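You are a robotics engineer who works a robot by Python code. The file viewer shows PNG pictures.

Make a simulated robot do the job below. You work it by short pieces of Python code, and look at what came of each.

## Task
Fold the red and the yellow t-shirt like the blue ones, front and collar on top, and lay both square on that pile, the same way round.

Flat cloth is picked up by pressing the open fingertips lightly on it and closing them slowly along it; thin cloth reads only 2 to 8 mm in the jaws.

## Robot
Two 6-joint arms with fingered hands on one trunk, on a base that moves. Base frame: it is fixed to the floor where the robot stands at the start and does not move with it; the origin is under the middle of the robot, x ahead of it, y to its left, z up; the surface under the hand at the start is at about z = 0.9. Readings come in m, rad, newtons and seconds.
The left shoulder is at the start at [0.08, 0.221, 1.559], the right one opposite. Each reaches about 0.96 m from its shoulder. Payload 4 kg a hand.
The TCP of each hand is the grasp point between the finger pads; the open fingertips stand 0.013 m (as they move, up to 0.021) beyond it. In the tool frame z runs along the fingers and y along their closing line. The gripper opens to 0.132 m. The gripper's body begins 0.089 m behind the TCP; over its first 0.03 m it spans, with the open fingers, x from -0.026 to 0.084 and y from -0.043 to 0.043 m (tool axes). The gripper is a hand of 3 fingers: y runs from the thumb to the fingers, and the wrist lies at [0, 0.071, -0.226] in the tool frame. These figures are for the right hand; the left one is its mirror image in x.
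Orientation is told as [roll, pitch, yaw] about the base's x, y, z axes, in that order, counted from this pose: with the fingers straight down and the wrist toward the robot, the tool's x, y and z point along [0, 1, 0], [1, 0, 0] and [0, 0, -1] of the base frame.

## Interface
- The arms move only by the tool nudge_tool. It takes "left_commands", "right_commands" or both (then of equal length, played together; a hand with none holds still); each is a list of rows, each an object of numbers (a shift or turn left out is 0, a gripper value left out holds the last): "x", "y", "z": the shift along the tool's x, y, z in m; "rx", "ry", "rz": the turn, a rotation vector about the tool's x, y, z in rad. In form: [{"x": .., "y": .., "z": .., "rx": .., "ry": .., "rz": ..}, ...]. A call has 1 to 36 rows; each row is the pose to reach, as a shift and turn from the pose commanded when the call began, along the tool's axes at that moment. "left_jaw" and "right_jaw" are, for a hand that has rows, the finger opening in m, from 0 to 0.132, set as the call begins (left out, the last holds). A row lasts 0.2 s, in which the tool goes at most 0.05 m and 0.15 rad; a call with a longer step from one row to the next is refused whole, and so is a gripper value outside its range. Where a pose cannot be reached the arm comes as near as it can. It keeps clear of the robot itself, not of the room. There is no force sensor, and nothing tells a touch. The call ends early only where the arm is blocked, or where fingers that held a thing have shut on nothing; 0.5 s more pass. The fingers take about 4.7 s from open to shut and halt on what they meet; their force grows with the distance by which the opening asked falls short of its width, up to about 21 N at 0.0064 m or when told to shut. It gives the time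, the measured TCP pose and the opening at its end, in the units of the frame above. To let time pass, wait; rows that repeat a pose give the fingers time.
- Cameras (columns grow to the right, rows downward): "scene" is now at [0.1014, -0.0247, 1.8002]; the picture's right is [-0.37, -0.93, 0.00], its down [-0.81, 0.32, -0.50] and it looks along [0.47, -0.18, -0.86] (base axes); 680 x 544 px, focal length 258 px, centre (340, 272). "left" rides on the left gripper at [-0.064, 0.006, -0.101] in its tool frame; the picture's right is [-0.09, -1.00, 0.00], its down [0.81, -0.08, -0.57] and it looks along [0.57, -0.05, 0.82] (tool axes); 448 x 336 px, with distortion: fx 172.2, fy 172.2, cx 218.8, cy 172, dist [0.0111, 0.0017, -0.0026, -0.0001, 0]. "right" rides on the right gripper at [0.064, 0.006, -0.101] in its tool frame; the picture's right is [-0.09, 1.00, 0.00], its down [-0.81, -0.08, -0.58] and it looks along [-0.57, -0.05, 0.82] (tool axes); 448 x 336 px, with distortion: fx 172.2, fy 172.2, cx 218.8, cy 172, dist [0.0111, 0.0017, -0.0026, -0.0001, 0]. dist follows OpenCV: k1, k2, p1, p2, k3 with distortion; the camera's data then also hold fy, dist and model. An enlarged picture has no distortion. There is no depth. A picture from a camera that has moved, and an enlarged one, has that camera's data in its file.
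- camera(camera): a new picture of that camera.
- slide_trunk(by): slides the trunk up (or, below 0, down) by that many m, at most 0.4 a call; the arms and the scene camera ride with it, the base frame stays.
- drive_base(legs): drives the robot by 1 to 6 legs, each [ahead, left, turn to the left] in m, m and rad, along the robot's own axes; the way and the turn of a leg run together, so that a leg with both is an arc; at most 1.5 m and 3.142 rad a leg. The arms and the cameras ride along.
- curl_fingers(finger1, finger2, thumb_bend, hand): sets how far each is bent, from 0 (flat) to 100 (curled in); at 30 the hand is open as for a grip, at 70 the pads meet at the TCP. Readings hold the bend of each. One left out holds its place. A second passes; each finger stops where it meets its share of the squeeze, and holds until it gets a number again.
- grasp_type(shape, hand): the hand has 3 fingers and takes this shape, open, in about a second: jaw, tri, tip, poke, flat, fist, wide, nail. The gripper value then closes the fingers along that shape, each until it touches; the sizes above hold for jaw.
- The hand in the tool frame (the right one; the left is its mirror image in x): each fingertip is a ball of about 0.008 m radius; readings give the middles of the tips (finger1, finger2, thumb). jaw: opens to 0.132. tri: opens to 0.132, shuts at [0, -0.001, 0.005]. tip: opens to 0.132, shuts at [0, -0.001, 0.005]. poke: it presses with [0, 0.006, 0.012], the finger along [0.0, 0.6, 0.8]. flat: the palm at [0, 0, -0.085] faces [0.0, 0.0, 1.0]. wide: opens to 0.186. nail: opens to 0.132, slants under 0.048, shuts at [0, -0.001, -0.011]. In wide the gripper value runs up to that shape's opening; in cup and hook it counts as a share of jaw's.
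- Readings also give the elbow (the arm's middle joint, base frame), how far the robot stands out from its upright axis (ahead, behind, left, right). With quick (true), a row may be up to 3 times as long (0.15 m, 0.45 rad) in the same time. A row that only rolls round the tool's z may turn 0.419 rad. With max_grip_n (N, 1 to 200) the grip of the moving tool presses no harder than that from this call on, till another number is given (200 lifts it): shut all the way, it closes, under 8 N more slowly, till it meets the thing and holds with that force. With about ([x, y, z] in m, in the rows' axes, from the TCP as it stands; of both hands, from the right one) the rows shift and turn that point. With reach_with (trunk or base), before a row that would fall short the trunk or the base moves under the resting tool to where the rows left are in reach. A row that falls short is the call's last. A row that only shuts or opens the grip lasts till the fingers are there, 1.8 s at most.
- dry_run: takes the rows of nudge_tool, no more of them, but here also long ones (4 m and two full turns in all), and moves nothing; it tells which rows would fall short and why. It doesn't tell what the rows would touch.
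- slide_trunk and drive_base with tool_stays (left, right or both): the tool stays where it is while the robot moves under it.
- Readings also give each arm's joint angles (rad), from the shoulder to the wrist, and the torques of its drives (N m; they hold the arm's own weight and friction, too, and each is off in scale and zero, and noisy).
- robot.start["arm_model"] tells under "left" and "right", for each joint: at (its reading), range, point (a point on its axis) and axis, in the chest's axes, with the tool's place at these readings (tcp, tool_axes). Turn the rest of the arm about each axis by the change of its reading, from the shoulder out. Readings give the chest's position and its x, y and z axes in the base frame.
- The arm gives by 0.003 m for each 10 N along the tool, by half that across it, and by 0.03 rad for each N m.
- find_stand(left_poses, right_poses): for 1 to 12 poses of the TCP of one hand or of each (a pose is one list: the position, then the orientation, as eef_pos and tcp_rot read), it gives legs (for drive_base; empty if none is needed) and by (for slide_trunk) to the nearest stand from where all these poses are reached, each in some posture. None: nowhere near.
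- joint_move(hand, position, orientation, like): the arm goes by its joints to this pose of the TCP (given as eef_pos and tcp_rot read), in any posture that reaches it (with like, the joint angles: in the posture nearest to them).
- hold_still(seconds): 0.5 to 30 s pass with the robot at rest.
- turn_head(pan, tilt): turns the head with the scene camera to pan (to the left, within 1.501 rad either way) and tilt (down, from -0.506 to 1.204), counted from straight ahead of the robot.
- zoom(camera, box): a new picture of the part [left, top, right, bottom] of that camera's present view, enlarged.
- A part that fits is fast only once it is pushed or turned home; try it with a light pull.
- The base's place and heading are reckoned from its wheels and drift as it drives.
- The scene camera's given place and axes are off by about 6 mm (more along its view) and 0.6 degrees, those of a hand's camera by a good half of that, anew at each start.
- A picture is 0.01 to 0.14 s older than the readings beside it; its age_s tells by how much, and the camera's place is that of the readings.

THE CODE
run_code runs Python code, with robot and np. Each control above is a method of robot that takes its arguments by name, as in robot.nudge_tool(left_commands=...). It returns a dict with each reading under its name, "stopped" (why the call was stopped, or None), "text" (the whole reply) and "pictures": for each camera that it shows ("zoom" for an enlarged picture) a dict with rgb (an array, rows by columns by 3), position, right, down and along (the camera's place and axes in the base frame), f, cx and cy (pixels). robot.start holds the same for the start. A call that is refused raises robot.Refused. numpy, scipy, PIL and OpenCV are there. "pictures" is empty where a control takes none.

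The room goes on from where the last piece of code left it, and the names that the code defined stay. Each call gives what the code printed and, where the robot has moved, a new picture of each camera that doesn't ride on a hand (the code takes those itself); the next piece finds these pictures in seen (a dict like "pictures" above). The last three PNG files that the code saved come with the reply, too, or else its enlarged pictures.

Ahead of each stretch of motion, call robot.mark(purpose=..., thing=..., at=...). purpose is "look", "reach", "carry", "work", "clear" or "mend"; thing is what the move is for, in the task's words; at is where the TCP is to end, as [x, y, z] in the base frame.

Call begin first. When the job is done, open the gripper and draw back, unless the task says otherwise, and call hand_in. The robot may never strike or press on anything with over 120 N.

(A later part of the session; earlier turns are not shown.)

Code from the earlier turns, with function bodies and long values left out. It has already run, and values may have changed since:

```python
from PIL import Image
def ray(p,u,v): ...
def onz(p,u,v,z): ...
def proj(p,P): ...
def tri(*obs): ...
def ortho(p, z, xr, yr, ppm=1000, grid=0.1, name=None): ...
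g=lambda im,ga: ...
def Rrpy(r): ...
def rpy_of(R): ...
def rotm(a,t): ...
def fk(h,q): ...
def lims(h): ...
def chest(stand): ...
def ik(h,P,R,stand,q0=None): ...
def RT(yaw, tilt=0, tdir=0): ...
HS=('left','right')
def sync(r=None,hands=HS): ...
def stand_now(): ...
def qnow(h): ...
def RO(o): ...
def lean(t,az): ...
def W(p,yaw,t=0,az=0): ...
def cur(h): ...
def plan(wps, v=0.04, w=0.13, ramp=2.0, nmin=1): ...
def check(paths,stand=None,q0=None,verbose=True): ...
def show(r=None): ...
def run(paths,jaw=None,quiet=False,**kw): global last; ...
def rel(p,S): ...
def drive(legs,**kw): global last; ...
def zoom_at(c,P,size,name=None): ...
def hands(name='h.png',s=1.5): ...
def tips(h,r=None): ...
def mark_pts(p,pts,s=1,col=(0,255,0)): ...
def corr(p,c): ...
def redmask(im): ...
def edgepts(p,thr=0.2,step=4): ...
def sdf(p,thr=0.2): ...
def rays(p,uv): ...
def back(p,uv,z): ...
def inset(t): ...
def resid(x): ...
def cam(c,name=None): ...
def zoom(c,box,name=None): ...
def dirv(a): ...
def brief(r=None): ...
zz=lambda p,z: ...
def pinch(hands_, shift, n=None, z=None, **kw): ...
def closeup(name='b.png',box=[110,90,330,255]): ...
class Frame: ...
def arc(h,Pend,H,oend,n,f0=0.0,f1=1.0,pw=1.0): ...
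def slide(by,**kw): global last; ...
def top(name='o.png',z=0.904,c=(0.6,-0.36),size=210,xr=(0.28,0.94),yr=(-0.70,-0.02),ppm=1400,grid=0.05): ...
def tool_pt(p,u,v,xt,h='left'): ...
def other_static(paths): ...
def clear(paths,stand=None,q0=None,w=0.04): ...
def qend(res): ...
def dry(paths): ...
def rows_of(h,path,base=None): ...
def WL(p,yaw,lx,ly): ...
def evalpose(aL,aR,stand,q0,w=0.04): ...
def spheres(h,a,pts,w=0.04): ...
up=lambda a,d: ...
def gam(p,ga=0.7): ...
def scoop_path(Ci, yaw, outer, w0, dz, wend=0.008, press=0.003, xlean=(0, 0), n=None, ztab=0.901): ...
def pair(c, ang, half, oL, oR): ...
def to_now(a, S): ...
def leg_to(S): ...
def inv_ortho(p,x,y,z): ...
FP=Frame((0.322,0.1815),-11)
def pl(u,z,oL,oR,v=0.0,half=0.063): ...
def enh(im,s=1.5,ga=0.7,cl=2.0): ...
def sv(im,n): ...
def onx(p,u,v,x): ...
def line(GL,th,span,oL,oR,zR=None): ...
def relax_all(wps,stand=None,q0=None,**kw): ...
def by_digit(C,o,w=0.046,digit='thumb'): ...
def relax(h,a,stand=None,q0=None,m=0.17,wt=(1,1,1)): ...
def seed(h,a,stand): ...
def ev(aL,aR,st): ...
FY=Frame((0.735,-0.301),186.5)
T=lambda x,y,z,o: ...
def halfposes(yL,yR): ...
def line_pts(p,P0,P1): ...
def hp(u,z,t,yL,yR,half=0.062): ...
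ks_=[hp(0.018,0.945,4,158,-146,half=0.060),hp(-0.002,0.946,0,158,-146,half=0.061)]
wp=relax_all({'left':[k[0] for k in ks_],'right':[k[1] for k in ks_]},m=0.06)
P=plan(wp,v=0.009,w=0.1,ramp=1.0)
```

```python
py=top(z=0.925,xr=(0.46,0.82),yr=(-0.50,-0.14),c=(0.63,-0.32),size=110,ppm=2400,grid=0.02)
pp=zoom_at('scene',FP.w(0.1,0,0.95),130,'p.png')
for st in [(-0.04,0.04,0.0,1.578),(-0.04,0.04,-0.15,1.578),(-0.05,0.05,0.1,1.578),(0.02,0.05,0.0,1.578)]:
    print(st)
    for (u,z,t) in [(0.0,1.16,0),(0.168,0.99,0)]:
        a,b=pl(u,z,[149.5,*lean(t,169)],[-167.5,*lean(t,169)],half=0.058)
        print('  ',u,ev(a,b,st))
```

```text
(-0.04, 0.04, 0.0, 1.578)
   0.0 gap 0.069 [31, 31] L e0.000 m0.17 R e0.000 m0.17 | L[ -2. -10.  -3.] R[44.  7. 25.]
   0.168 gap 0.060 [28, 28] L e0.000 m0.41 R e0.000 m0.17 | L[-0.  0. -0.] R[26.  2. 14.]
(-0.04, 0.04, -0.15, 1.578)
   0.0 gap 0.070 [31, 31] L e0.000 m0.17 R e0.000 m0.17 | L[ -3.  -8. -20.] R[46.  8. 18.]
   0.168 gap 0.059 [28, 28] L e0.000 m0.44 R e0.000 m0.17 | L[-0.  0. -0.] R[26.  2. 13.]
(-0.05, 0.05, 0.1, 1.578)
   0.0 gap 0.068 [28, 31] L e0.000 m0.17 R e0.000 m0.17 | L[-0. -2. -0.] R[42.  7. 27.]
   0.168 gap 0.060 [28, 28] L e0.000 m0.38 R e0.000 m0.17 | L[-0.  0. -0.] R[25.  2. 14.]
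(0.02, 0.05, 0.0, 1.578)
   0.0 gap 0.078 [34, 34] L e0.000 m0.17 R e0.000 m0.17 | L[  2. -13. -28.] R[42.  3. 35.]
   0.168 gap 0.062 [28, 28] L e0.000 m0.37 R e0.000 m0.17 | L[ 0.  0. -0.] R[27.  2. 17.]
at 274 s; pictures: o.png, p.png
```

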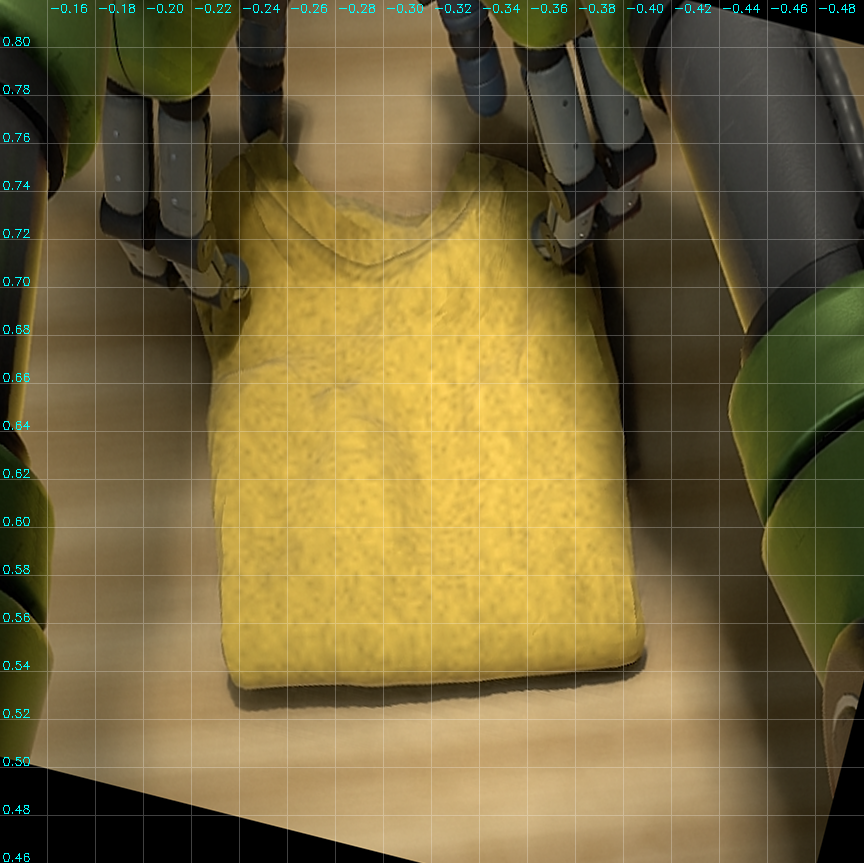

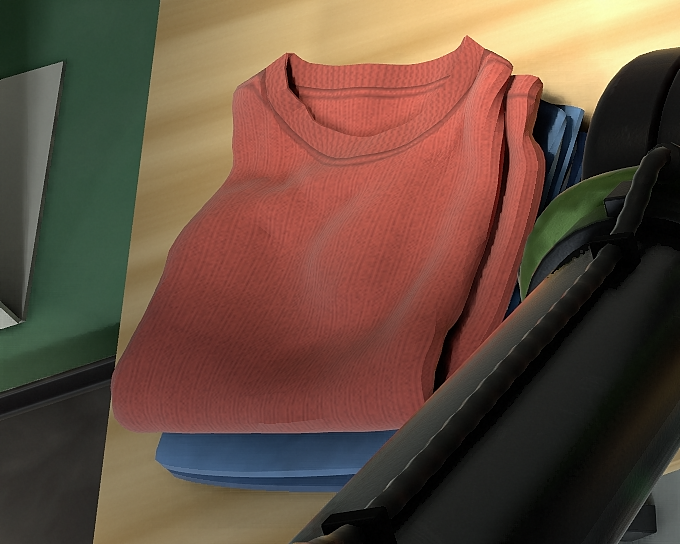

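```python
def ends(Ci,yaw,outer,w0=0.058):
    S_=scoop_path(Ci,yaw,outer,w0,0.0075,wend=0.012,press=0.002,ztab=0.902);return S_[0],S_[-1]
for st in [(0.023,-0.377,0.119,1.505),(0.10,-0.33,0.119,1.52),(0.15,-0.30,0.119,1.55),(0.15,-0.30,0.119,1.578)]:
    print(st)
    for yL,oL_,yR in [(96.5,'fingers',-83.5),(75,'fingers',-62),(165,'thumb',-55)]:
        l=ends(FY.w(0.042,0.048)[:2],yL,oL_);r=ends(FY.w(0.042,-0.048)[:2],yR,'fingers')
        print('  ',yL,yR,'open',ev(l[0],r[0],st));print('         shut',ev(l[1],r[1],st))
```

```text
(0.023, -0.377, 0.119, 1.505)
   96.5 -83.5 open gap 0.073 [28, 28] L e0.000 m0.62 R e0.000 m0.62 | L[0. 0. 0.] R[-0.  0. -0.]
         shut gap 0.046 [28, 28] L e0.000 m0.48 R e0.000 m0.52 | L[0. 0. 0.] R[-0.  0. -0.]
   75 -62 open gap 0.070 [28, 28] L e0.000 m0.36 R e0.000 m0.36 | L[2. 7. 2.] R[-2.  6. -0.]
         shut gap 0.041 [28, 28] L e0.000 m0.36 R e0.000 m0.36 | L[ 3. 10.  4.] R[-3. 10. -1.]
   165 -55 open gap 0.043 [18, 20] L e0.000 m0.17 R e0.000 m0.36 | L[-5. -1. -3.] R[-3. 10. -0.]
         shut gap 0.038 [18, 20] L e0.000 m0.17 R e0.000 m0.36 | L[-6.  1. -3.] R[-3. 13. -1.]
(0.1, -0.33, 0.119, 1.52)
   96.5 -83.5 open gap 0.073 [28, 28] L e0.000 m0.59 R e0.000 m0.46 | L[0. 0. 0.] R[-0.  0. -0.]
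         shut gap 0.046 [28, 28] L e0.000 m0.61 R e0.000 m0.47 | L[0. 0. 0.] R[-0.  0. -0.]
   75 -62 open gap 0.073 [28, 28] L e0.000 m0.40 R e0.000 m0.28 | L[0. 0. 0.] R[-0.  0. -0.]
         shut gap 0.048 [28, 28] L e0.000 m0.39 R e0.000 m0.26 | L[0. 0. 0.] R[-0.  0. -0.]
   165 -55 open gap 0.050 [22, 18] L e0.000 m0.17 R e0.000 m0.24 | L[-12.   0.  -5.] R[-0.  0. -0.]
         shut gap 0.050 [18, 20] L e0.000 m0.17 R e0.000 m0.23 | L[-13.  -0.  -5.] R[-0.  0. -0.]
(0.15, -0.3, 0.119, 1.55)
   96.5 -83.5 open gap 0.073 [28, 28] L e0.000 m0.65 R e0.000 m0.44 | L[0. 0. 0.] R[-0.  0. -0.]
         shut gap 0.046 [28, 28] L e0.000 m0.68 R e0.000 m0.44 | L[0. 0. 0.] R[-0.  0. -0.]
   75 -62 open gap 0.073 [28, 28] L e0.000 m0.44 R e0.000 m0.24 | L[0. 0. 0.] R[-0.  0. -0.]
         shut gap 0.048 [28, 28] L e0.000 m0.43 R e0.000 m0.21 | L[0. 0. 0.] R[-0.  0. -0.]
   165 -55 open gap 0.055 [22, 18] L e0.000 m0.17 R e0.000 m0.19 | L[-14.   1.  -7.] R[-0.  0. -0.]
         shut gap 0.054 [18, 20] L e0.000 m0.17 R e0.000 m0.17 | L[-16.   0.  -7.] R[-1.  1. -0.]
(0.15, -0.3, 0.119, 1.578)
   96.5 -83.5 open gap 0.073 [28, 28] L e0.000 m0.72 R e0.000 m0.50 | L[0. 0. 0.] R[-0.  0. -0.]
         shut gap 0.046 [28, 28] L e0.000 m0.73 R e0.000 m0.49 | L[0. 0. 0.] R[-0.  0. -0.]
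   75 -62 open gap 0.073 [28, 28] L e0.000 m0.51 R e0.000 m0.31 | L[0. 0. 0.] R[-0.  0. -0.]
         shut gap 0.048 [28, 28] L e0.000 m0.50 R e0.000 m0.28 | L[0. 0. 0.] R[-0.  0. -0.]
   165 -55 open gap 0.055 [22, 18] L e0.000 m0.17 R e0.000 m0.27 | L[-13.   0.  -7.] R[-0.  0. -0.]
         shut gap 0.054 [18, 20] L e0.000 m0.17 R e0.000 m0.24 | L[-15.  -1.  -7.] R[-0.  0. -0.]
at 274 s; pictures: none, as the robot has not moved
```

```python
for st in [(-0.04,0.0,0.0,1.578),(-0.04,-0.03,0.09,1.578),(-0.04,0.04,-0.1,1.578)]:
    print(st)
    for d in (0,15):
      for (u,z,t) in [(-0.01,1.16,40),(0.10,1.08,25),(0.168,0.99,5)]:
        lL_=np.array(lean(t,-11))+lean(12,-101);lR_=np.array(lean(t,-11))+lean(12,79)
        a,b=pl(u,z,[79-d,*lL_],[-101+d,*lR_],half=0.06)
        print('  ',d,u,ev(a,b,st))
```

```text
(-0.04, 0.0, 0.0, 1.578)
   0 -0.01 gap 0.060 [31, 31] L e0.000 m0.17 R e0.000 m0.29 | L[ 46. -28.   5.] R[ 0. -0. -0.]
   0 0.1 gap 0.031 [28, 28] L e0.000 m0.17 R e0.000 m0.61 | L[3. 3. 2.] R[ 0. -0.  0.]
   0 0.168 gap 0.033 [28, 28] L e0.000 m0.17 R e0.000 m0.96 | L[1. 1. 0.] R[ 0. -0.  0.]
   15 -0.01 gap -0.064 [17, 19] L e0.000 m0.17 R e0.000 m0.32 | L[-9.  5. 72.] R[ 0. -0. -0.]
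   15 0.1 gap 0.028 [28, 28] L e0.000 m0.17 R e0.000 m0.63 | L[ 7. 10.  6.] R[-0. -0. -0.]
   15 0.168 gap 0.031 [28, 28] L e0.000 m0.17 R e0.000 m0.79 | L[7. 8. 4.] R[-0.  0.  0.]
(-0.04, -0.03, 0.09, 1.578)
   0 -0.01 gap 0.047 [28, 28] L e0.000 m0.17 R e0.000 m0.20 | L[ 36. -18.  12.] R[-0.  0.  0.]
   0 0.1 gap 0.030 [28, 28] L e0.000 m0.17 R e0.000 m0.62 | L[4. 5. 3.] R[-0.  0.  0.]
   0 0.168 gap 0.033 [28, 28] L e0.000 m0.17 R e0.000 m0.92 | L[2. 1. 1.] R[ 0. -0. -0.]
   15 -0.01 gap -0.054 [17, 19] L e0.000 m0.17 R e0.000 m0.35 | L[-7.  1. 70.] R[ 0. -0. -0.]
   15 0.1 gap 0.027 [28, 28] L e0.000 m0.17 R e0.000 m0.63 | L[ 8. 12.  7.] R[0. 0. 0.]
   15 0.168 gap 0.030 [28, 28] L e0.000 m0.17 R e0.000 m0.83 | L[8. 9. 4.] R[-0.  0.  0.]
(-0.04, 0.04, -0.1, 1.578)
   0 -0.01 gap -0.059 [17, 19] L e0.000 m0.17 R e0.000 m0.29 | L[-7. -1. 74.] R[ 0. -0.  0.]
   0 0.1 gap 0.032 [28, 28] L e0.000 m0.17 R e0.000 m0.61 | L[1. 1. 1.] R[ 0. -0.  0.]
   0 0.168 gap 0.034 [28, 28] L e0.000 m0.18 R e0.000 m0.90 | L[0. 0. 0.] R[-0.  0. -0.]
   15 -0.01 gap -0.072 [16, 17] L e0.000 m0.17 R e0.000 m0.27 | L[-11.  10.  71.] R[ 0. -0. -0.]
   15 0.1 gap 0.030 [28, 28] L e0.000 m0.17 R e0.000 m0.62 | L[5. 8. 4.] R[-0. -0. -0.]
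   15 0.168 gap 0.032 [28, 28] L e0.000 m0.17 R e0.000 m0.73 | L[6. 7. 3.] R[-0.  0. -0.]
at 274 s; pictures: none, as the robot has not moved
```

```python
for st in [(-0.05,-0.10,0.2,1.585),(-0.05,-0.05,0.2,1.585),(-0.05,-0.03,0.09,1.585),(-0.05,0.04,0.0,1.585),(-0.05,-0.12,0.35,1.585)]:
    print(st)
    for yL,t in [(79,0),(79,15),(95,15),(95,28),(143,0),(143,15)]:
        lL_=np.array(lean(t,-11))+lean(10,-101);lR_=np.array(lean(t,-11))+lean(10,79)
        a,b=pl(0.0,1.135,[yL,*lL_],[-101,*lR_],half=0.06)
        print('  ',yL,t,ev(a,b,st))
```

```text
(-0.05, -0.1, 0.2, 1.585)
   79 0 gap 0.016 [28, 28] L e0.000 m0.17 R e0.000 m0.23 | L[22. 26. 18.] R[0. 0. 0.]
   79 15 gap 0.017 [28, 28] L e0.000 m0.17 R e0.000 m0.23 | L[17. 19. 17.] R[ 0. -0.  0.]
   95 15 gap 0.026 [28, 28] L e0.000 m0.17 R e0.000 m0.23 | L[14. 12. 10.] R[ 0. -0.  0.]
   95 28 gap 0.026 [28, 28] L e0.000 m0.17 R e0.000 m0.18 | L[10.  8.  9.] R[-0.  0.  0.]
   143 0 gap 0.062 [28, 28] L e0.000 m0.19 R e0.000 m0.23 | L[0. 0. 0.] R[0. 0. 0.]
   143 15 gap 0.062 [28, 28] L e0.000 m0.35 R e0.000 m0.23 | L[-0. -0. -0.] R[ 0. -0.  0.]
(-0.05, -0.05, 0.2, 1.585)
   79 0 gap 0.019 [28, 28] L e0.000 m0.17 R e0.000 m0.30 | L[20. 24. 12.] R[0. 0. 0.]
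   79 15 gap 0.019 [28, 28] L e0.000 m0.17 R e0.000 m0.29 | L[14. 16. 12.] R[ 0. -0.  0.]
   95 15 gap 0.028 [28, 28] L e0.000 m0.17 R e0.000 m0.29 | L[10.  9.  6.] R[ 0. -0.  0.]
   95 28 gap 0.029 [28, 28] L e0.000 m0.17 R e0.000 m0.24 | L[5. 5. 4.] R[-0.  0.  0.]
   143 0 gap 0.062 [28, 28] L e0.000 m0.26 R e0.000 m0.30 | L[-0. -0. -0.] R[0. 0. 0.]
   143 15 gap 0.062 [28, 28] L e0.000 m0.34 R e0.000 m0.29 | L[-0. -0. -0.] R[ 0. -0.  0.]
(-0.05, -0.03, 0.09, 1.585)
   79 0 gap 0.019 [28, 28] L e0.000 m0.17 R e0.000 m0.35 | L[19. 23. 13.] R[-0.  0.  0.]
   79 15 gap 0.018 [28, 28] L e0.000 m0.17 R e0.000 m0.36 | L[14. 15. 13.] R[ 0. -0.  0.]
   95 15 gap 0.028 [28, 28] L e0.000 m0.17 R e0.000 m0.36 | L[9. 9. 6.] R[ 0. -0.  0.]
   95 28 gap 0.030 [28, 28] L e0.000 m0.17 R e0.000 m0.32 | L[ 8. -1.  8.] R[-0.  0.  0.]
   143 0 gap 0.062 [28, 28] L e0.000 m0.27 R e0.000 m0.35 | L[-0. -0. -0.] R[-0.  0.  0.]
   143 15 gap 0.062 [28, 28] L e0.000 m0.27 R e0.000 m0.36 | L[-0. -0. -0.] R[ 0. -0.  0.]
(-0.05, 0.04, 0.0, 1.585)
   79 0 gap 0.022 [28, 28] L e0.000 m0.17 R e0.000 m0.40 | L[15. 19.  7.] R[0. 0. 0.]
   79 15 gap 0.023 [28, 28] L e0.000 m0.17 R e0.000 m0.33 | L[ 9. 10.  7.] R[-0.  0.  0.]
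   95 15 gap 0.031 [28, 28] L e0.000 m0.17 R e0.000 m0.33 | L[4. 4. 2.] R[-0.  0.  0.]
   95 28 gap 0.031 [28, 28] L e0.000 m0.17 R e0.000 m0.32 | L[ 0. -6.  5.] R[0. 0. 0.]
   143 0 gap 0.062 [28, 28] L e0.000 m0.22 R e0.000 m0.40 | L[-0. -0. -0.] R[0. 0. 0.]
   143 15 gap 0.063 [28, 28] L e0.000 m0.17 R e0.000 m0.33 | L[-0. -4.  2.] R[-0.  0.  0.]
(-0.05, -0.12, 0.35, 1.585)
   79 0 gap 0.017 [28, 28] L e0.000 m0.17 R e0.000 m0.18 | L[23. 26. 16.] R[0. 0. 0.]
   79 15 gap 0.018 [28, 28] L e0.000 m0.17 R e0.000 m0.17 | L[17. 19. 15.] R[ 1. -0.  0.]
   95 15 gap 0.028 [28, 28] L e0.000 m0.17 R e0.000 m0.17 | L[13. 12.  8.] R[ 1. -0.  0.]
   95 28 gap 0.028 [28, 28] L e0.000 m0.17 R e0.000 m0.17 | L[9. 7. 7.] R[ 3. -1. -0.]
   143 0 gap 0.062 [28, 28] L e0.000 m0.21 R e0.000 m0.18 | L[0. 0. 0.] R[0. 0. 0.]
   143 15 gap 0.063 [28, 28] L e0.000 m0.37 R e0.000 m0.17 | L[0. 0. 0.] R[ 1. -0.  0.]
at 274 s; pictures: none, as the robot has not moved
```

```python
SL=scoop_path(FY.w(0.051,0.058)[:2],161,'thumb',0.064,0.0075,wend=0.012,press=0.002,ztab=0.902)
SR=scoop_path(FY.w(0.039,-0.040)[:2],-82,'fingers',0.054,0.0075,wend=0.012,press=0.0012,ztab=0.902,n=len(SL)-3)
print(len(SL),len(SR),SL[0],SL[-1],SR[0],SR[-1])
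a=cur('left');b=cur('right')
wL=[a+[0,-0.002,0.012,0,0,0],up(SL[0],0.042)+[0.004,0,0,0,0,0],up(SL[0],0.022),SL[0]]
wR=[b+[0,-0.001,0.016,8,0,0],np.r_[SR[0][:3]+[0.004,0,0.046],-95,0,4],up(SR[0],0.024),SR[0]]
P=plan({'left':wL,'right':wR},v=0.014,w=0.13)
allp={'left':np.vstack([P['left'],SL[1:]]),'right':np.vstack([P['right'],SR[1:]])}
clear(P,w=0.064);clear(allp,w=0.02)
if dry(allp):
    robot.mark(purpose='reach',thing='folded yellow t-shirt, collar end',at=SL[0][:3].tolist())
    run(P,jaw={'left':0.064,'right':0.054});brief();print(tips('left'),tips('right'))
    closeup(box=[100,80,340,260]);Image.fromarray(g(np.array(Image.open('b.png')),0.75)).save('b.png')
    zs=zoom_at('scene',[0.65,-0.31,0.92],90,'z.png')
```

```text
13 13 [  0.716  -0.262   0.916 161.     -5.086   1.751] [  0.692  -0.254   0.916 161.    -14.69    5.058] [  0.706  -0.38    0.917 -82.     -0.856   6.091] [  0.703  -0.36    0.917 -82.     -2.162  15.386]
left n 13 maxerr 0.0000 at 9 min margin 0.07 q end [-0.28  0.7   0.71  0.13 -0.82  2.91] elbow zmin 1.22
right n 13 maxerr 0.0000 at 7 min margin 0.24 q end [-0.07  0.73  0.62  0.82 -1.38  1.44] elbow zmin 1.22
arm gap 0.031 row 3 [28, 28] wall gap 0.106 lowest 0.900
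left n 25 maxerr 0.0000 at 17 min margin 0.06 q end [-0.28  0.79  0.56  0.09 -0.93  2.94] elbow zmin 1.22
right n 25 maxerr 0.0000 at 16 min margin 0.24 q end [-0.05  0.78  0.45  1.   -1.36  1.31] elbow zmin 1.22
arm gap 0.034 row 0 [22, 22] wall gap 0.107 lowest 0.899
every row is in reach
left [ 0.716 -0.263  0.919] err [ 0.001 -0.     0.002] [-0.001  0.005  0.   ] w 0.0638 q [-0.278, 0.675, 0.0, 0.759, 0.131, -0.841, 2.915] tq [0.89, 15.12, 0.63, 4.61, 0.12, 0.45, -0.03]
right [ 0.706 -0.38   0.918] err [ 0.    -0.     0.001] [ 0.005  0.003 -0.004] w 0.054 q [-0.073, 0.698, 0.0, 0.668, 0.827, -1.391, 1.457] tq [-1.76, 20.07, -0.79, 5.03, 0.55, 0.15, 0.04]
t 276.7 stopped None base [0.0231, -0.3768, 0.119] chest [0.0282, -0.3788, 1.505]
left z 0.9186 cmd 0.9162 w 0.0638 tips [[-0.0117, 0.0396, 0.0054], [0.0113, 0.04, 0.0048], [-0.0005, -0.0414, 0.004]] tq [0.89, 15.12, 0.63, 4.61, 0.12, 0.45, -0.03]
right z 0.9184 cmd 0.9170 w 0.054 tips [[0.0124, 0.0353, 0.0053], [-0.012, 0.0356, 0.0046], [0.0, -0.0359, 0.005]] tq [-1.76, 20.07, -0.79, 5.03, 0.55, 0.15, 0.04]
[[ 0.682 -0.238  0.917]
 [ 0.675 -0.26   0.918]
 [ 0.755 -0.275  0.911]] [[ 0.723 -0.413  0.909]
 [ 0.699 -0.417  0.91 ]
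 [ 0.701 -0.345  0.917]]
at 277 s; pictures: scene, b.png, z.png
```

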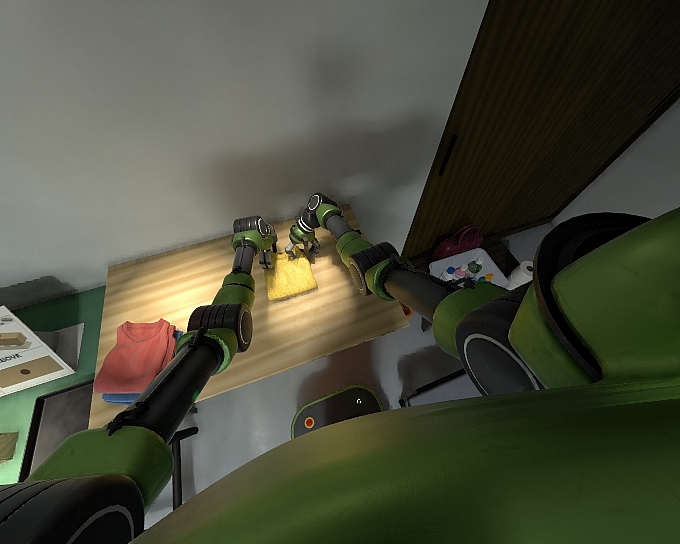

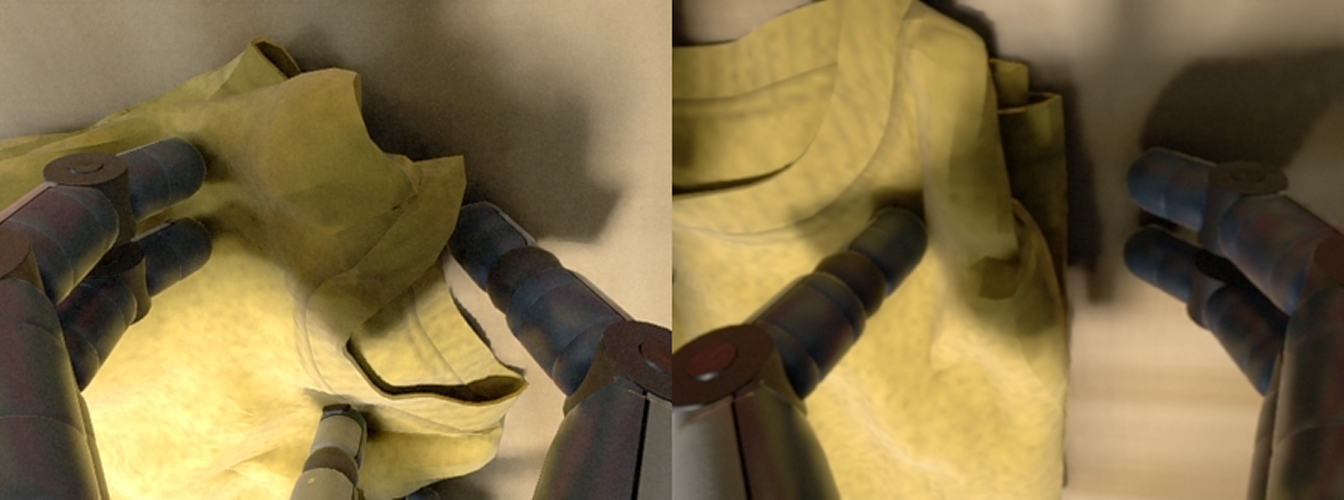

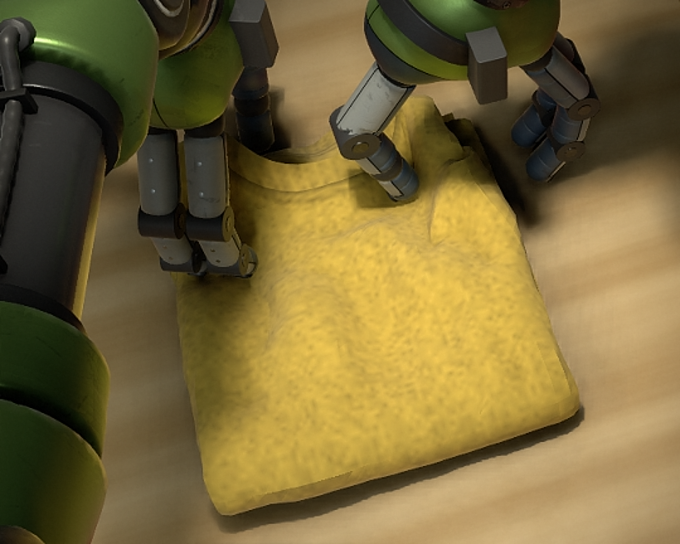

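```python
SR=scoop_path(FY.w(0.039,-0.040)[:2],-82,'fingers',0.054,0.0075,wend=0.012,press=0.0008,ztab=0.902)
SRp=np.vstack([SR]+[SR[-1:]]*(len(SL)-len(SR)+1));SLp=np.vstack([SL,SL[-1:]])
robot.mark(purpose='reach',thing='folded yellow t-shirt, collar end',at=SL[-1][:3].tolist())
run({'left':SLp[1:],'right':SRp[1:]},jaw=0.0);brief();print(tips('left'),tips('right'))
closeup(box=[100,80,340,260]);Image.fromarray(g(np.array(Image.open('b.png')),0.75)).save('b.png')
zs=zoom_at('scene',[0.65,-0.31,0.92],90,'z.png')
```

```text
left [ 0.694 -0.254  0.919] err [ 0.002 -0.     0.003] [-0.002  0.001  0.001] w 0.0096 q [-0.283, 0.759, 0.0, 0.621, 0.086, -0.96, 2.944] tq [0.48, 16.89, 0.41, 5.26, 0.01, 0.62, 0.05]
right [ 0.704 -0.36   0.918] err [ 0.002 -0.     0.001] [ 0.001 -0.004  0.002] w 0.0055 q [-0.052, 0.745, 0.0, 0.529, 0.998, -1.379, 1.333] tq [-1.09, 20.46, -0.66, 5.61, 0.4, 0.15, 0.05]
t 279.9 stopped None base [0.0231, -0.3768, 0.119] chest [0.0284, -0.3785, 1.5049]
left z 0.9188 cmd 0.9161 w 0.0096 tips [[-0.0119, 0.012, 0.0046], [0.0114, 0.0136, 0.0047], [0.0002, -0.0091, 0.0028]] tq [0.48, 16.89, 0.41, 5.26, 0.01, 0.62, 0.05]
right z 0.9183 cmd 0.9173 w 0.0055 tips [[0.0125, 0.0036, 0.0054], [-0.0116, 0.0014, 0.0037], [0.0003, -0.017, 0.0022]] tq [-1.09, 20.46, -0.66, 5.61, 0.4, 0.15, 0.05]
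[[ 0.685 -0.239  0.918]
 [ 0.676 -0.26   0.918]
 [ 0.701 -0.257  0.914]] [[ 0.717 -0.36   0.912]
 [ 0.693 -0.362  0.914]
 [ 0.702 -0.343  0.921]]
at 280 s; pictures: scene, b.png, z.png
```

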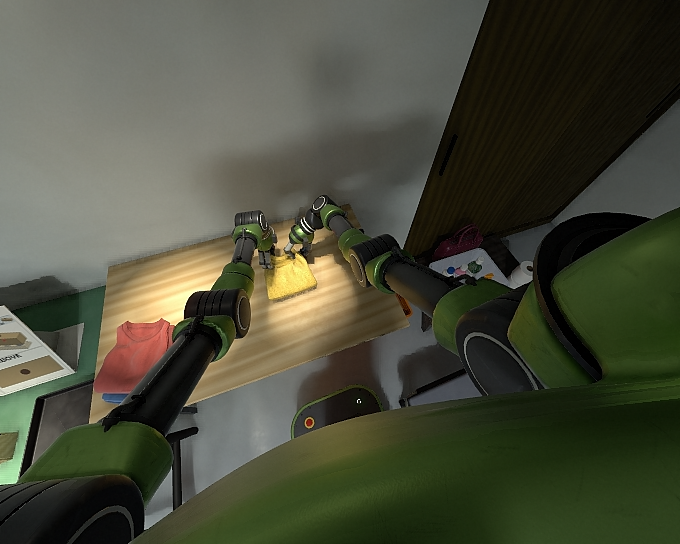

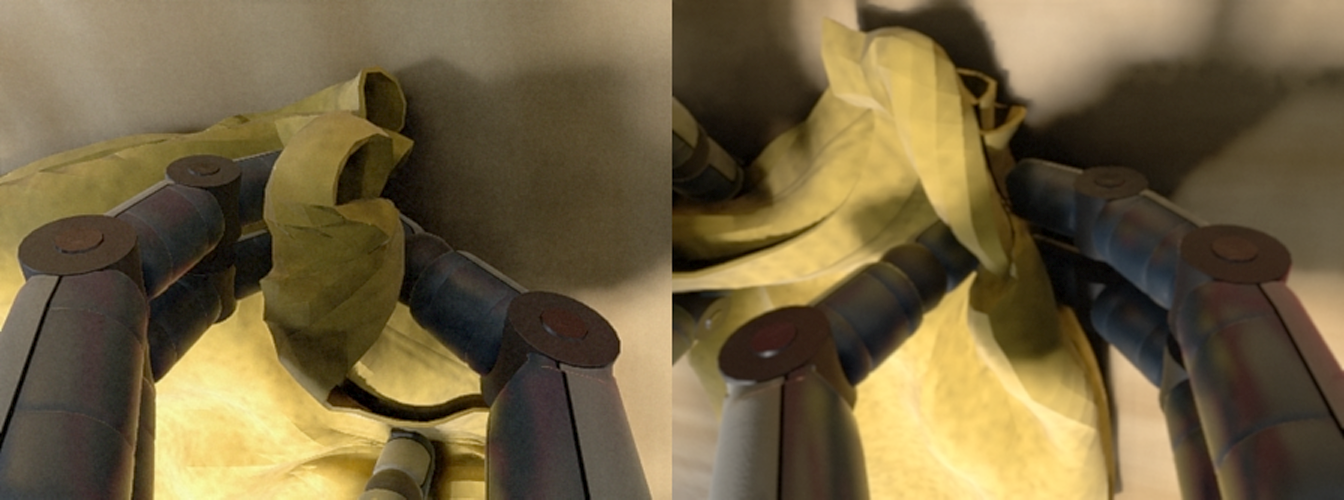

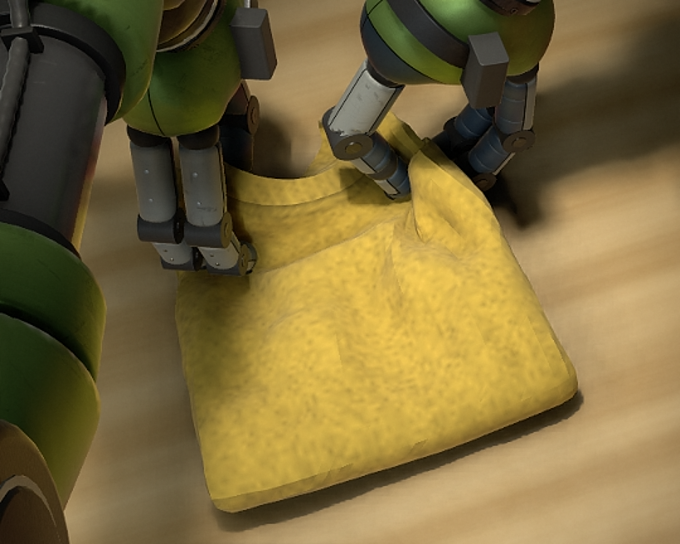

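```python
a0=cur('left');b0=cur('right');print(FY.l(a0[:3]),FY.l(b0[:3]))
GL=FY.l(a0[:3]);GR=FY.l(b0[:3])   # grip places in the pack's frame
mid0=(a0[:3]+b0[:3])/2;dvec=(a0[:3]-b0[:3])/2
def grip2(c,rot,oL,oR):
    d=rotm(np.array([0,0,1.]),np.radians(rot))@dvec;d[2]=0
    return np.r_[np.array(c)+d,oL],np.r_[np.array(c)-d,oR]
def oris(rot,tL,tR,yL=161,yR=-82,sL=3,sR=14):
    az=6.5+rot
    return [yL+rot,*(np.array(lean(tL,az))+lean(sL,az+90))],[yR+rot,*(np.array(lean(tR,az))+lean(sR,az+90))]
um,vm=FY.l(mid0);print(um,vm)
keys=[]
for u,z,tL,tR,yL in [(0.048,0.95,-12,5,159),(0.075,1.005,-6,14,156),(0.125,1.052,2,24,153),(0.178,1.085,8,30,151),(0.19,1.11,10,30,150)]:
    keys.append(grip2(FY.w(u,vm,z),0,*oris(0,tL,tR,yL=yL,sL=3,sR=13)))
wp=relax_all({'left':[k[0] for k in keys],'right':[k[1] for k in keys]},m=0.08)
PLIFT=plan(wp,v=0.022,w=0.1);clear(PLIFT,w=0.02);print(dry(PLIFT))
# at the pile
S=(-0.045,-0.01,0.05,1.58)
for u,z,tL,tR in [(0.05,1.18,10,28),(0.008,1.15,10,28),(0.01,1.125,10,28),(0.06,1.11,8,24),(0.125,1.06,0,14),(0.16,0.99,-10,2)]:
    a,b=grip2(FP.w(u,0,z),-17.5,*oris(-17.5,tL,tR,yL=159,sL=0,sR=13))
    print(u,z,ev(a,b,S))
```

```text
[0.038 0.052] [ 0.039 -0.055]
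0.038176486921406134 -0.0015072887198572795
left n 14 maxerr 0.0000 at 12 min margin 0.07 q end [-0.39  0.15  2.11  0.08 -1.44  2.86] elbow zmin 1.14
right n 14 maxerr 0.0000 at 7 min margin 0.40 q end [-0.13 -0.    2.16  0.84 -1.5   1.71] elbow zmin 1.13
arm gap 0.037 row 0 [22, 25] wall gap 0.123 lowest 0.905
every row is in reach
True
0.05 1.18 gap 0.049 [19, 28] L e0.000 m0.17 R e0.000 m0.34 | L[-0. -1. -0.] R[-0.  0.  0.]
0.008 1.15 gap 0.052 [31, 31] L e0.000 m0.17 R e0.000 m0.36 | L[-2. -4. -3.] R[0. 0. 0.]
0.01 1.125 gap 0.048 [19, 28] L e0.000 m0.19 R e0.000 m0.41 | L[-0. -0. -0.] R[0. 0. 0.]
0.06 1.11 gap 0.048 [19, 28] L e0.000 m0.34 R e0.000 m0.50 | L[-0. -0.  0.] R[0. 0. 0.]
0.125 1.06 gap 0.047 [22, 25] L e0.000 m0.59 R e0.000 m0.76 | L[0. 0. 0.] R[-0.  0.  0.]
0.16 0.99 gap 0.047 [22, 25] L e0.000 m0.58 R e0.000 m0.94 | L[0. 0. 0.] R[ 0. -0. -0.]
at 280 s; pictures: scene
```

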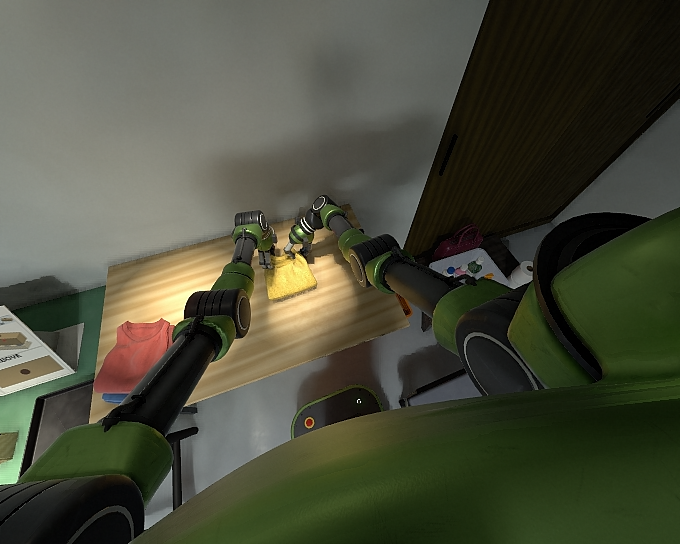

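```python
robot.mark(purpose='carry',thing='folded yellow t-shirt',at=FP.w(0.16,0,0.99).tolist())
run({h:PLIFT[h][:6] for h in HS});brief()
hands();Image.fromarray(g(np.array(Image.open('h.png')),0.8)).save('h.png')
closeup(box=[100,80,340,260]);Image.fromarray(g(np.array(Image.open('b.png')),0.75)).save('b.png')
zs=zoom_at('scene',[0.63,-0.31,0.95],110,'z.png')
```

```text
left [ 0.649 -0.258  1.013] err [ 0.  0. -0.] [-0.001  0.002  0.004] w 0.0084 q [-0.284, 0.436, 0.0, 1.435, 0.148, -1.29, 2.887] tq [0.84, 16.21, 0.65, 7.24, -0.06, 0.57, 0.04]
right [ 0.66  -0.365  1.013] err [-0. -0.  0.] [-0.005  0.005  0.001] w 0.0055 q [-0.086, 0.323, 0.0, 1.506, 0.894, -1.491, 1.614] tq [-1.26, 16.12, -0.71, 7.62, 0.73, 0.31, 0.02]
t 282.6 stopped None base [0.0231, -0.3768, 0.119] chest [0.0294, -0.3786, 1.5048]
left z 1.0127 cmd 1.0129 w 0.0084 tips [[-0.0119, 0.012, 0.0046], [0.0114, 0.0115, 0.0044], [0.0002, -0.0091, 0.0028]] tq [0.84, 16.21, 0.65, 7.24, -0.06, 0.57, 0.04]
right z 1.0129 cmd 1.0129 w 0.0055 tips [[0.0125, 0.0036, 0.0054], [-0.0116, 0.0014, 0.0037], [-0.0004, -0.016, 0.003]] tq [-1.26, 16.12, -0.71, 7.62, 0.73, 0.31, 0.02]
at 284 s; pictures: scene, h.png, b.png, z.png
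```

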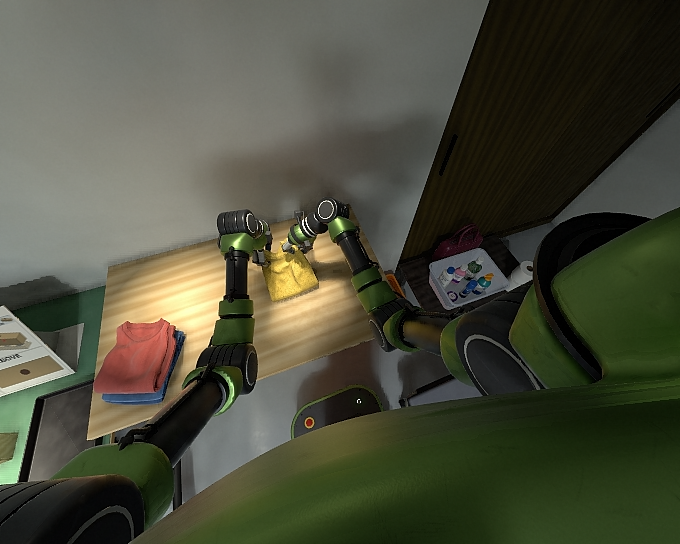

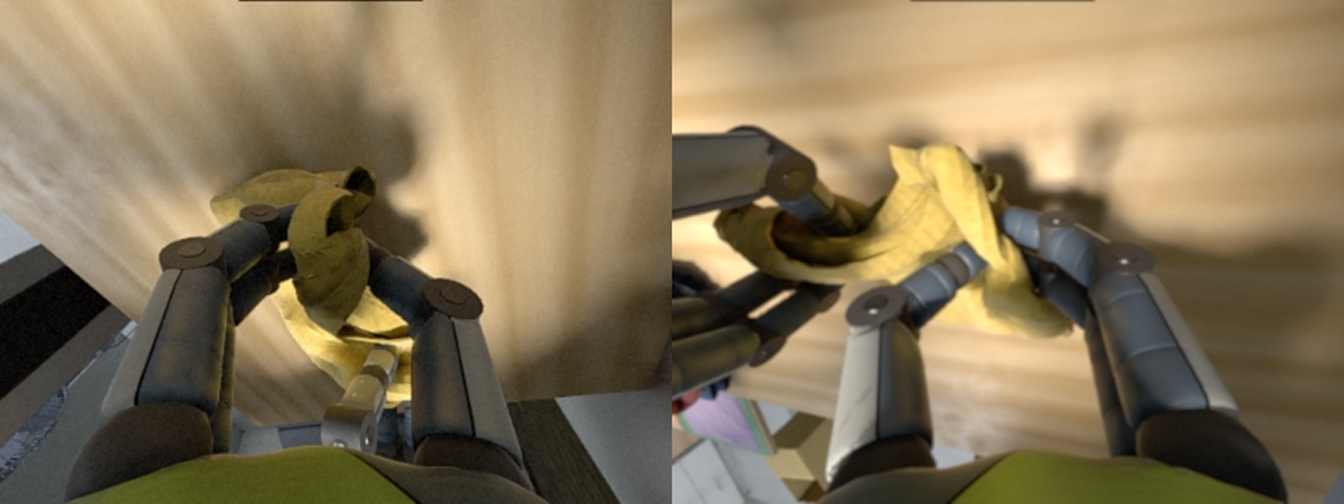

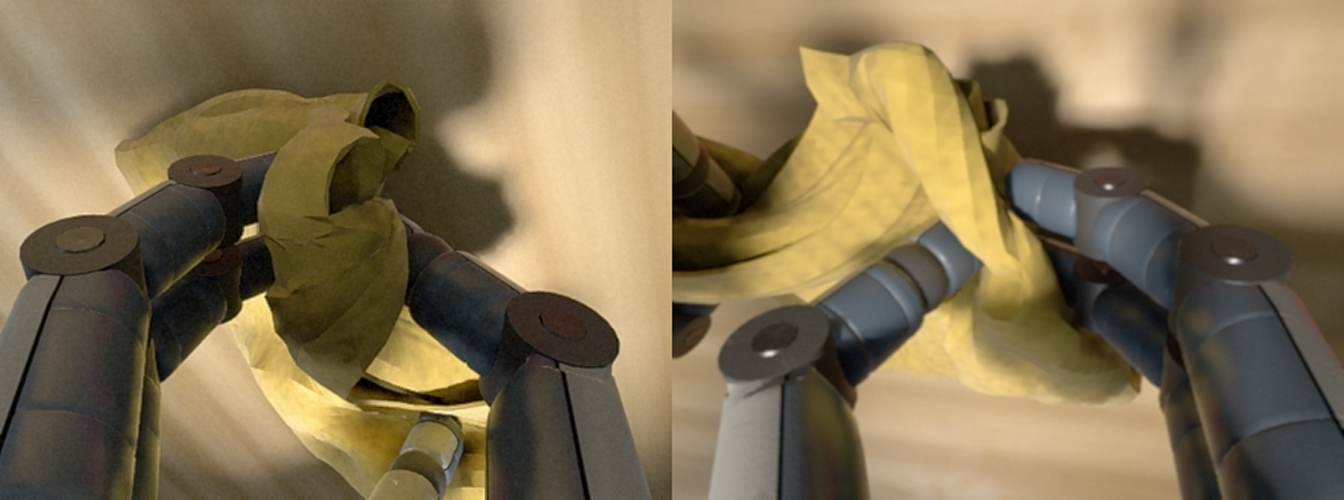

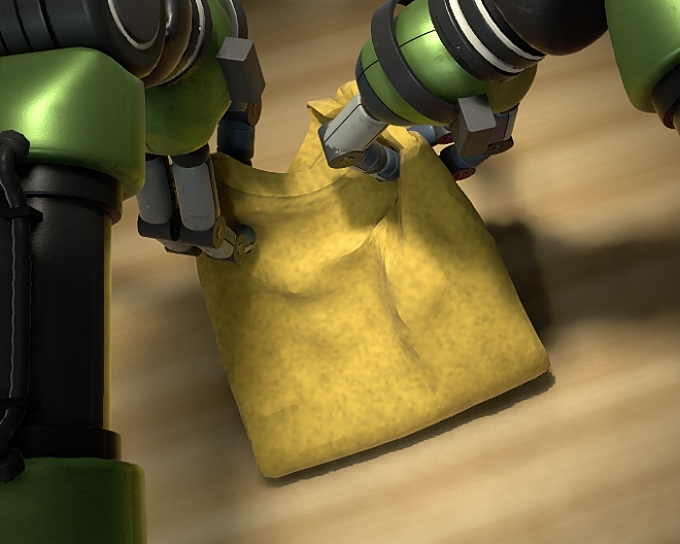

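```python
run({h:PLIFT[h][6:] for h in HS},quiet=True)
slide(0.076);brief()
pp1=zoom_at('scene',FP.w(0.1,0,0.95),120,'p.png')
zs=zoom_at('scene',[0.55,-0.32,1.08],170,'z.png');hands()
```

```text
left [ 0.541 -0.271  1.185] err [0. 0. 0.] [0. 0. 0.] w 0.0084 q [-0.393, 0.133, 0.0, 2.119, 0.072, -1.438, 2.861] tq [-0.01, 10.71, 1.31, 6.6, -0.13, 0.61, 0.0]
right [ 0.552 -0.377  1.185] err [0. 0. 0.] [0. 0. 0.] w 0.0055 q [-0.133, -0.016, 0.0, 2.171, 0.836, -1.494, 1.71] tq [-1.12, 9.97, -0.55, 7.26, 0.6, 0.69, -0.01]
t 288.9 stopped None base [0.0231, -0.3768, 0.119] chest [0.0274, -0.3787, 1.5808]
left z 1.1850 cmd 1.1850 w 0.0084 tips [[-0.0119, 0.0114, 0.0051], [0.0114, 0.0115, 0.0044], [0.0002, -0.0091, 0.0028]] tq [-0.01, 10.71, 1.31, 6.6, -0.13, 0.61, 0.0]
right z 1.1855 cmd 1.1855 w 0.0055 tips [[0.0125, 0.0036, 0.0054], [-0.0116, 0.0014, 0.0037], [-0.0004, -0.016, 0.003]] tq [-1.12, 9.97, -0.55, 7.26, 0.6, 0.69, -0.01]
at 289 s; pictures: scene, p.png, z.png, h.png
```

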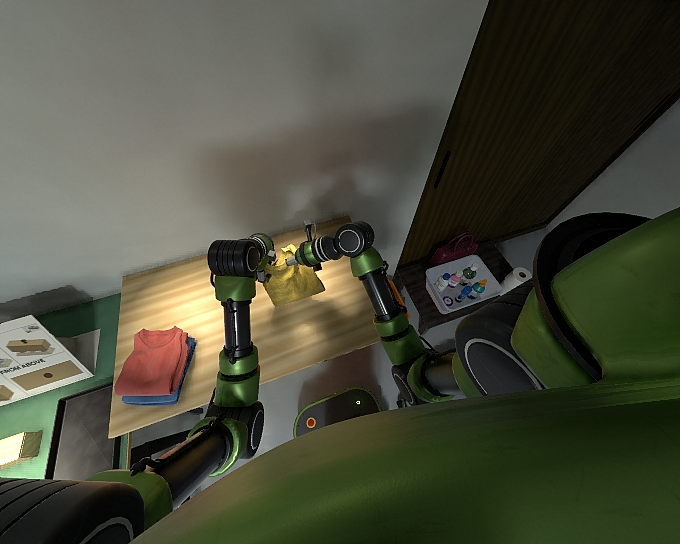

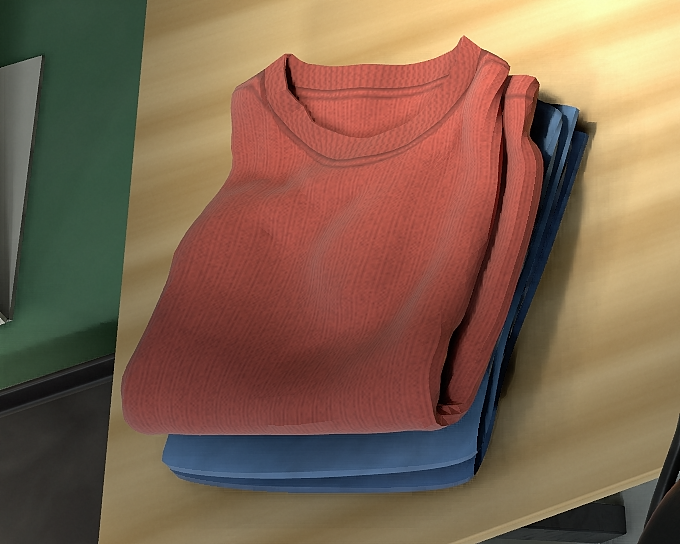

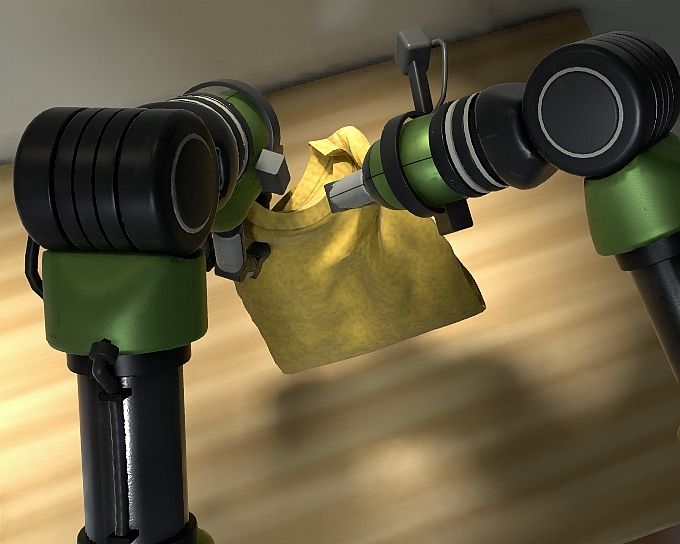

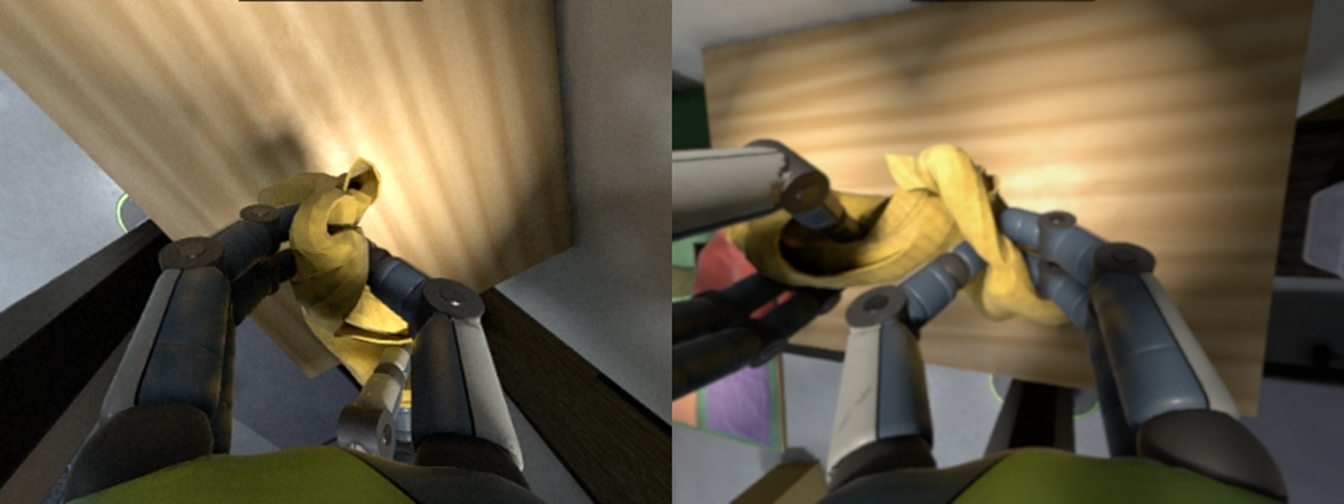

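```python
S=(-0.045,-0.018,0.06,1.58)
print(leg_to(S))
robot.mark(purpose='carry',thing='folded yellow t-shirt',at=FP.w(0.16,0,0.99).tolist())
drive([leg_to(S)]);brief()
pp2=zoom_at('scene',FP.w(0.1,0,0.95),150,'p.png')
zs2=zoom_at('scene',(cur('left')[:3]+cur('right')[:3])/2-[0,0,0.1],170,'z.png');cl2,cr2=hands()
```

```text
[-0.03576287437741128, 0.3635034572466358, -0.059]
left [0.479 0.058 1.186] err [0. 0. 0.] [0. 0. 0.] w 0.0084 q [-0.393, 0.133, 0.0, 2.124, 0.072, -1.44, 2.861] tq [0.69, 10.05, 1.05, 6.8, -0.02, 0.91, -0.03]
right [ 0.484 -0.048  1.186] err [0. 0. 0.] [0. 0. 0.] w 0.0055 q [-0.133, -0.016, 0.0, 2.173, 0.834, -1.496, 1.71] tq [-1.26, 9.24, -0.66, 6.93, 0.55, 0.72, -0.07]
t 292.2 stopped None base [-0.0467, -0.0244, 0.065] chest [-0.0394, -0.0213, 1.5808]
left z 1.1857 cmd 1.1857 w 0.0084 tips [[-0.0119, 0.0114, 0.0051], [0.0114, 0.0115, 0.0044], [0.0002, -0.0091, 0.0028]] tq [0.69, 10.05, 1.05, 6.8, -0.02, 0.91, -0.03]
right z 1.1862 cmd 1.1862 w 0.0055 tips [[0.0125, 0.0036, 0.0054], [-0.0116, 0.0014, 0.0037], [-0.0004, -0.016, 0.003]] tq [-1.26, 9.24, -0.66, 6.93, 0.55, 0.72, -0.07]
at 292 s; pictures: scene, p.png, z.png, h.png
```

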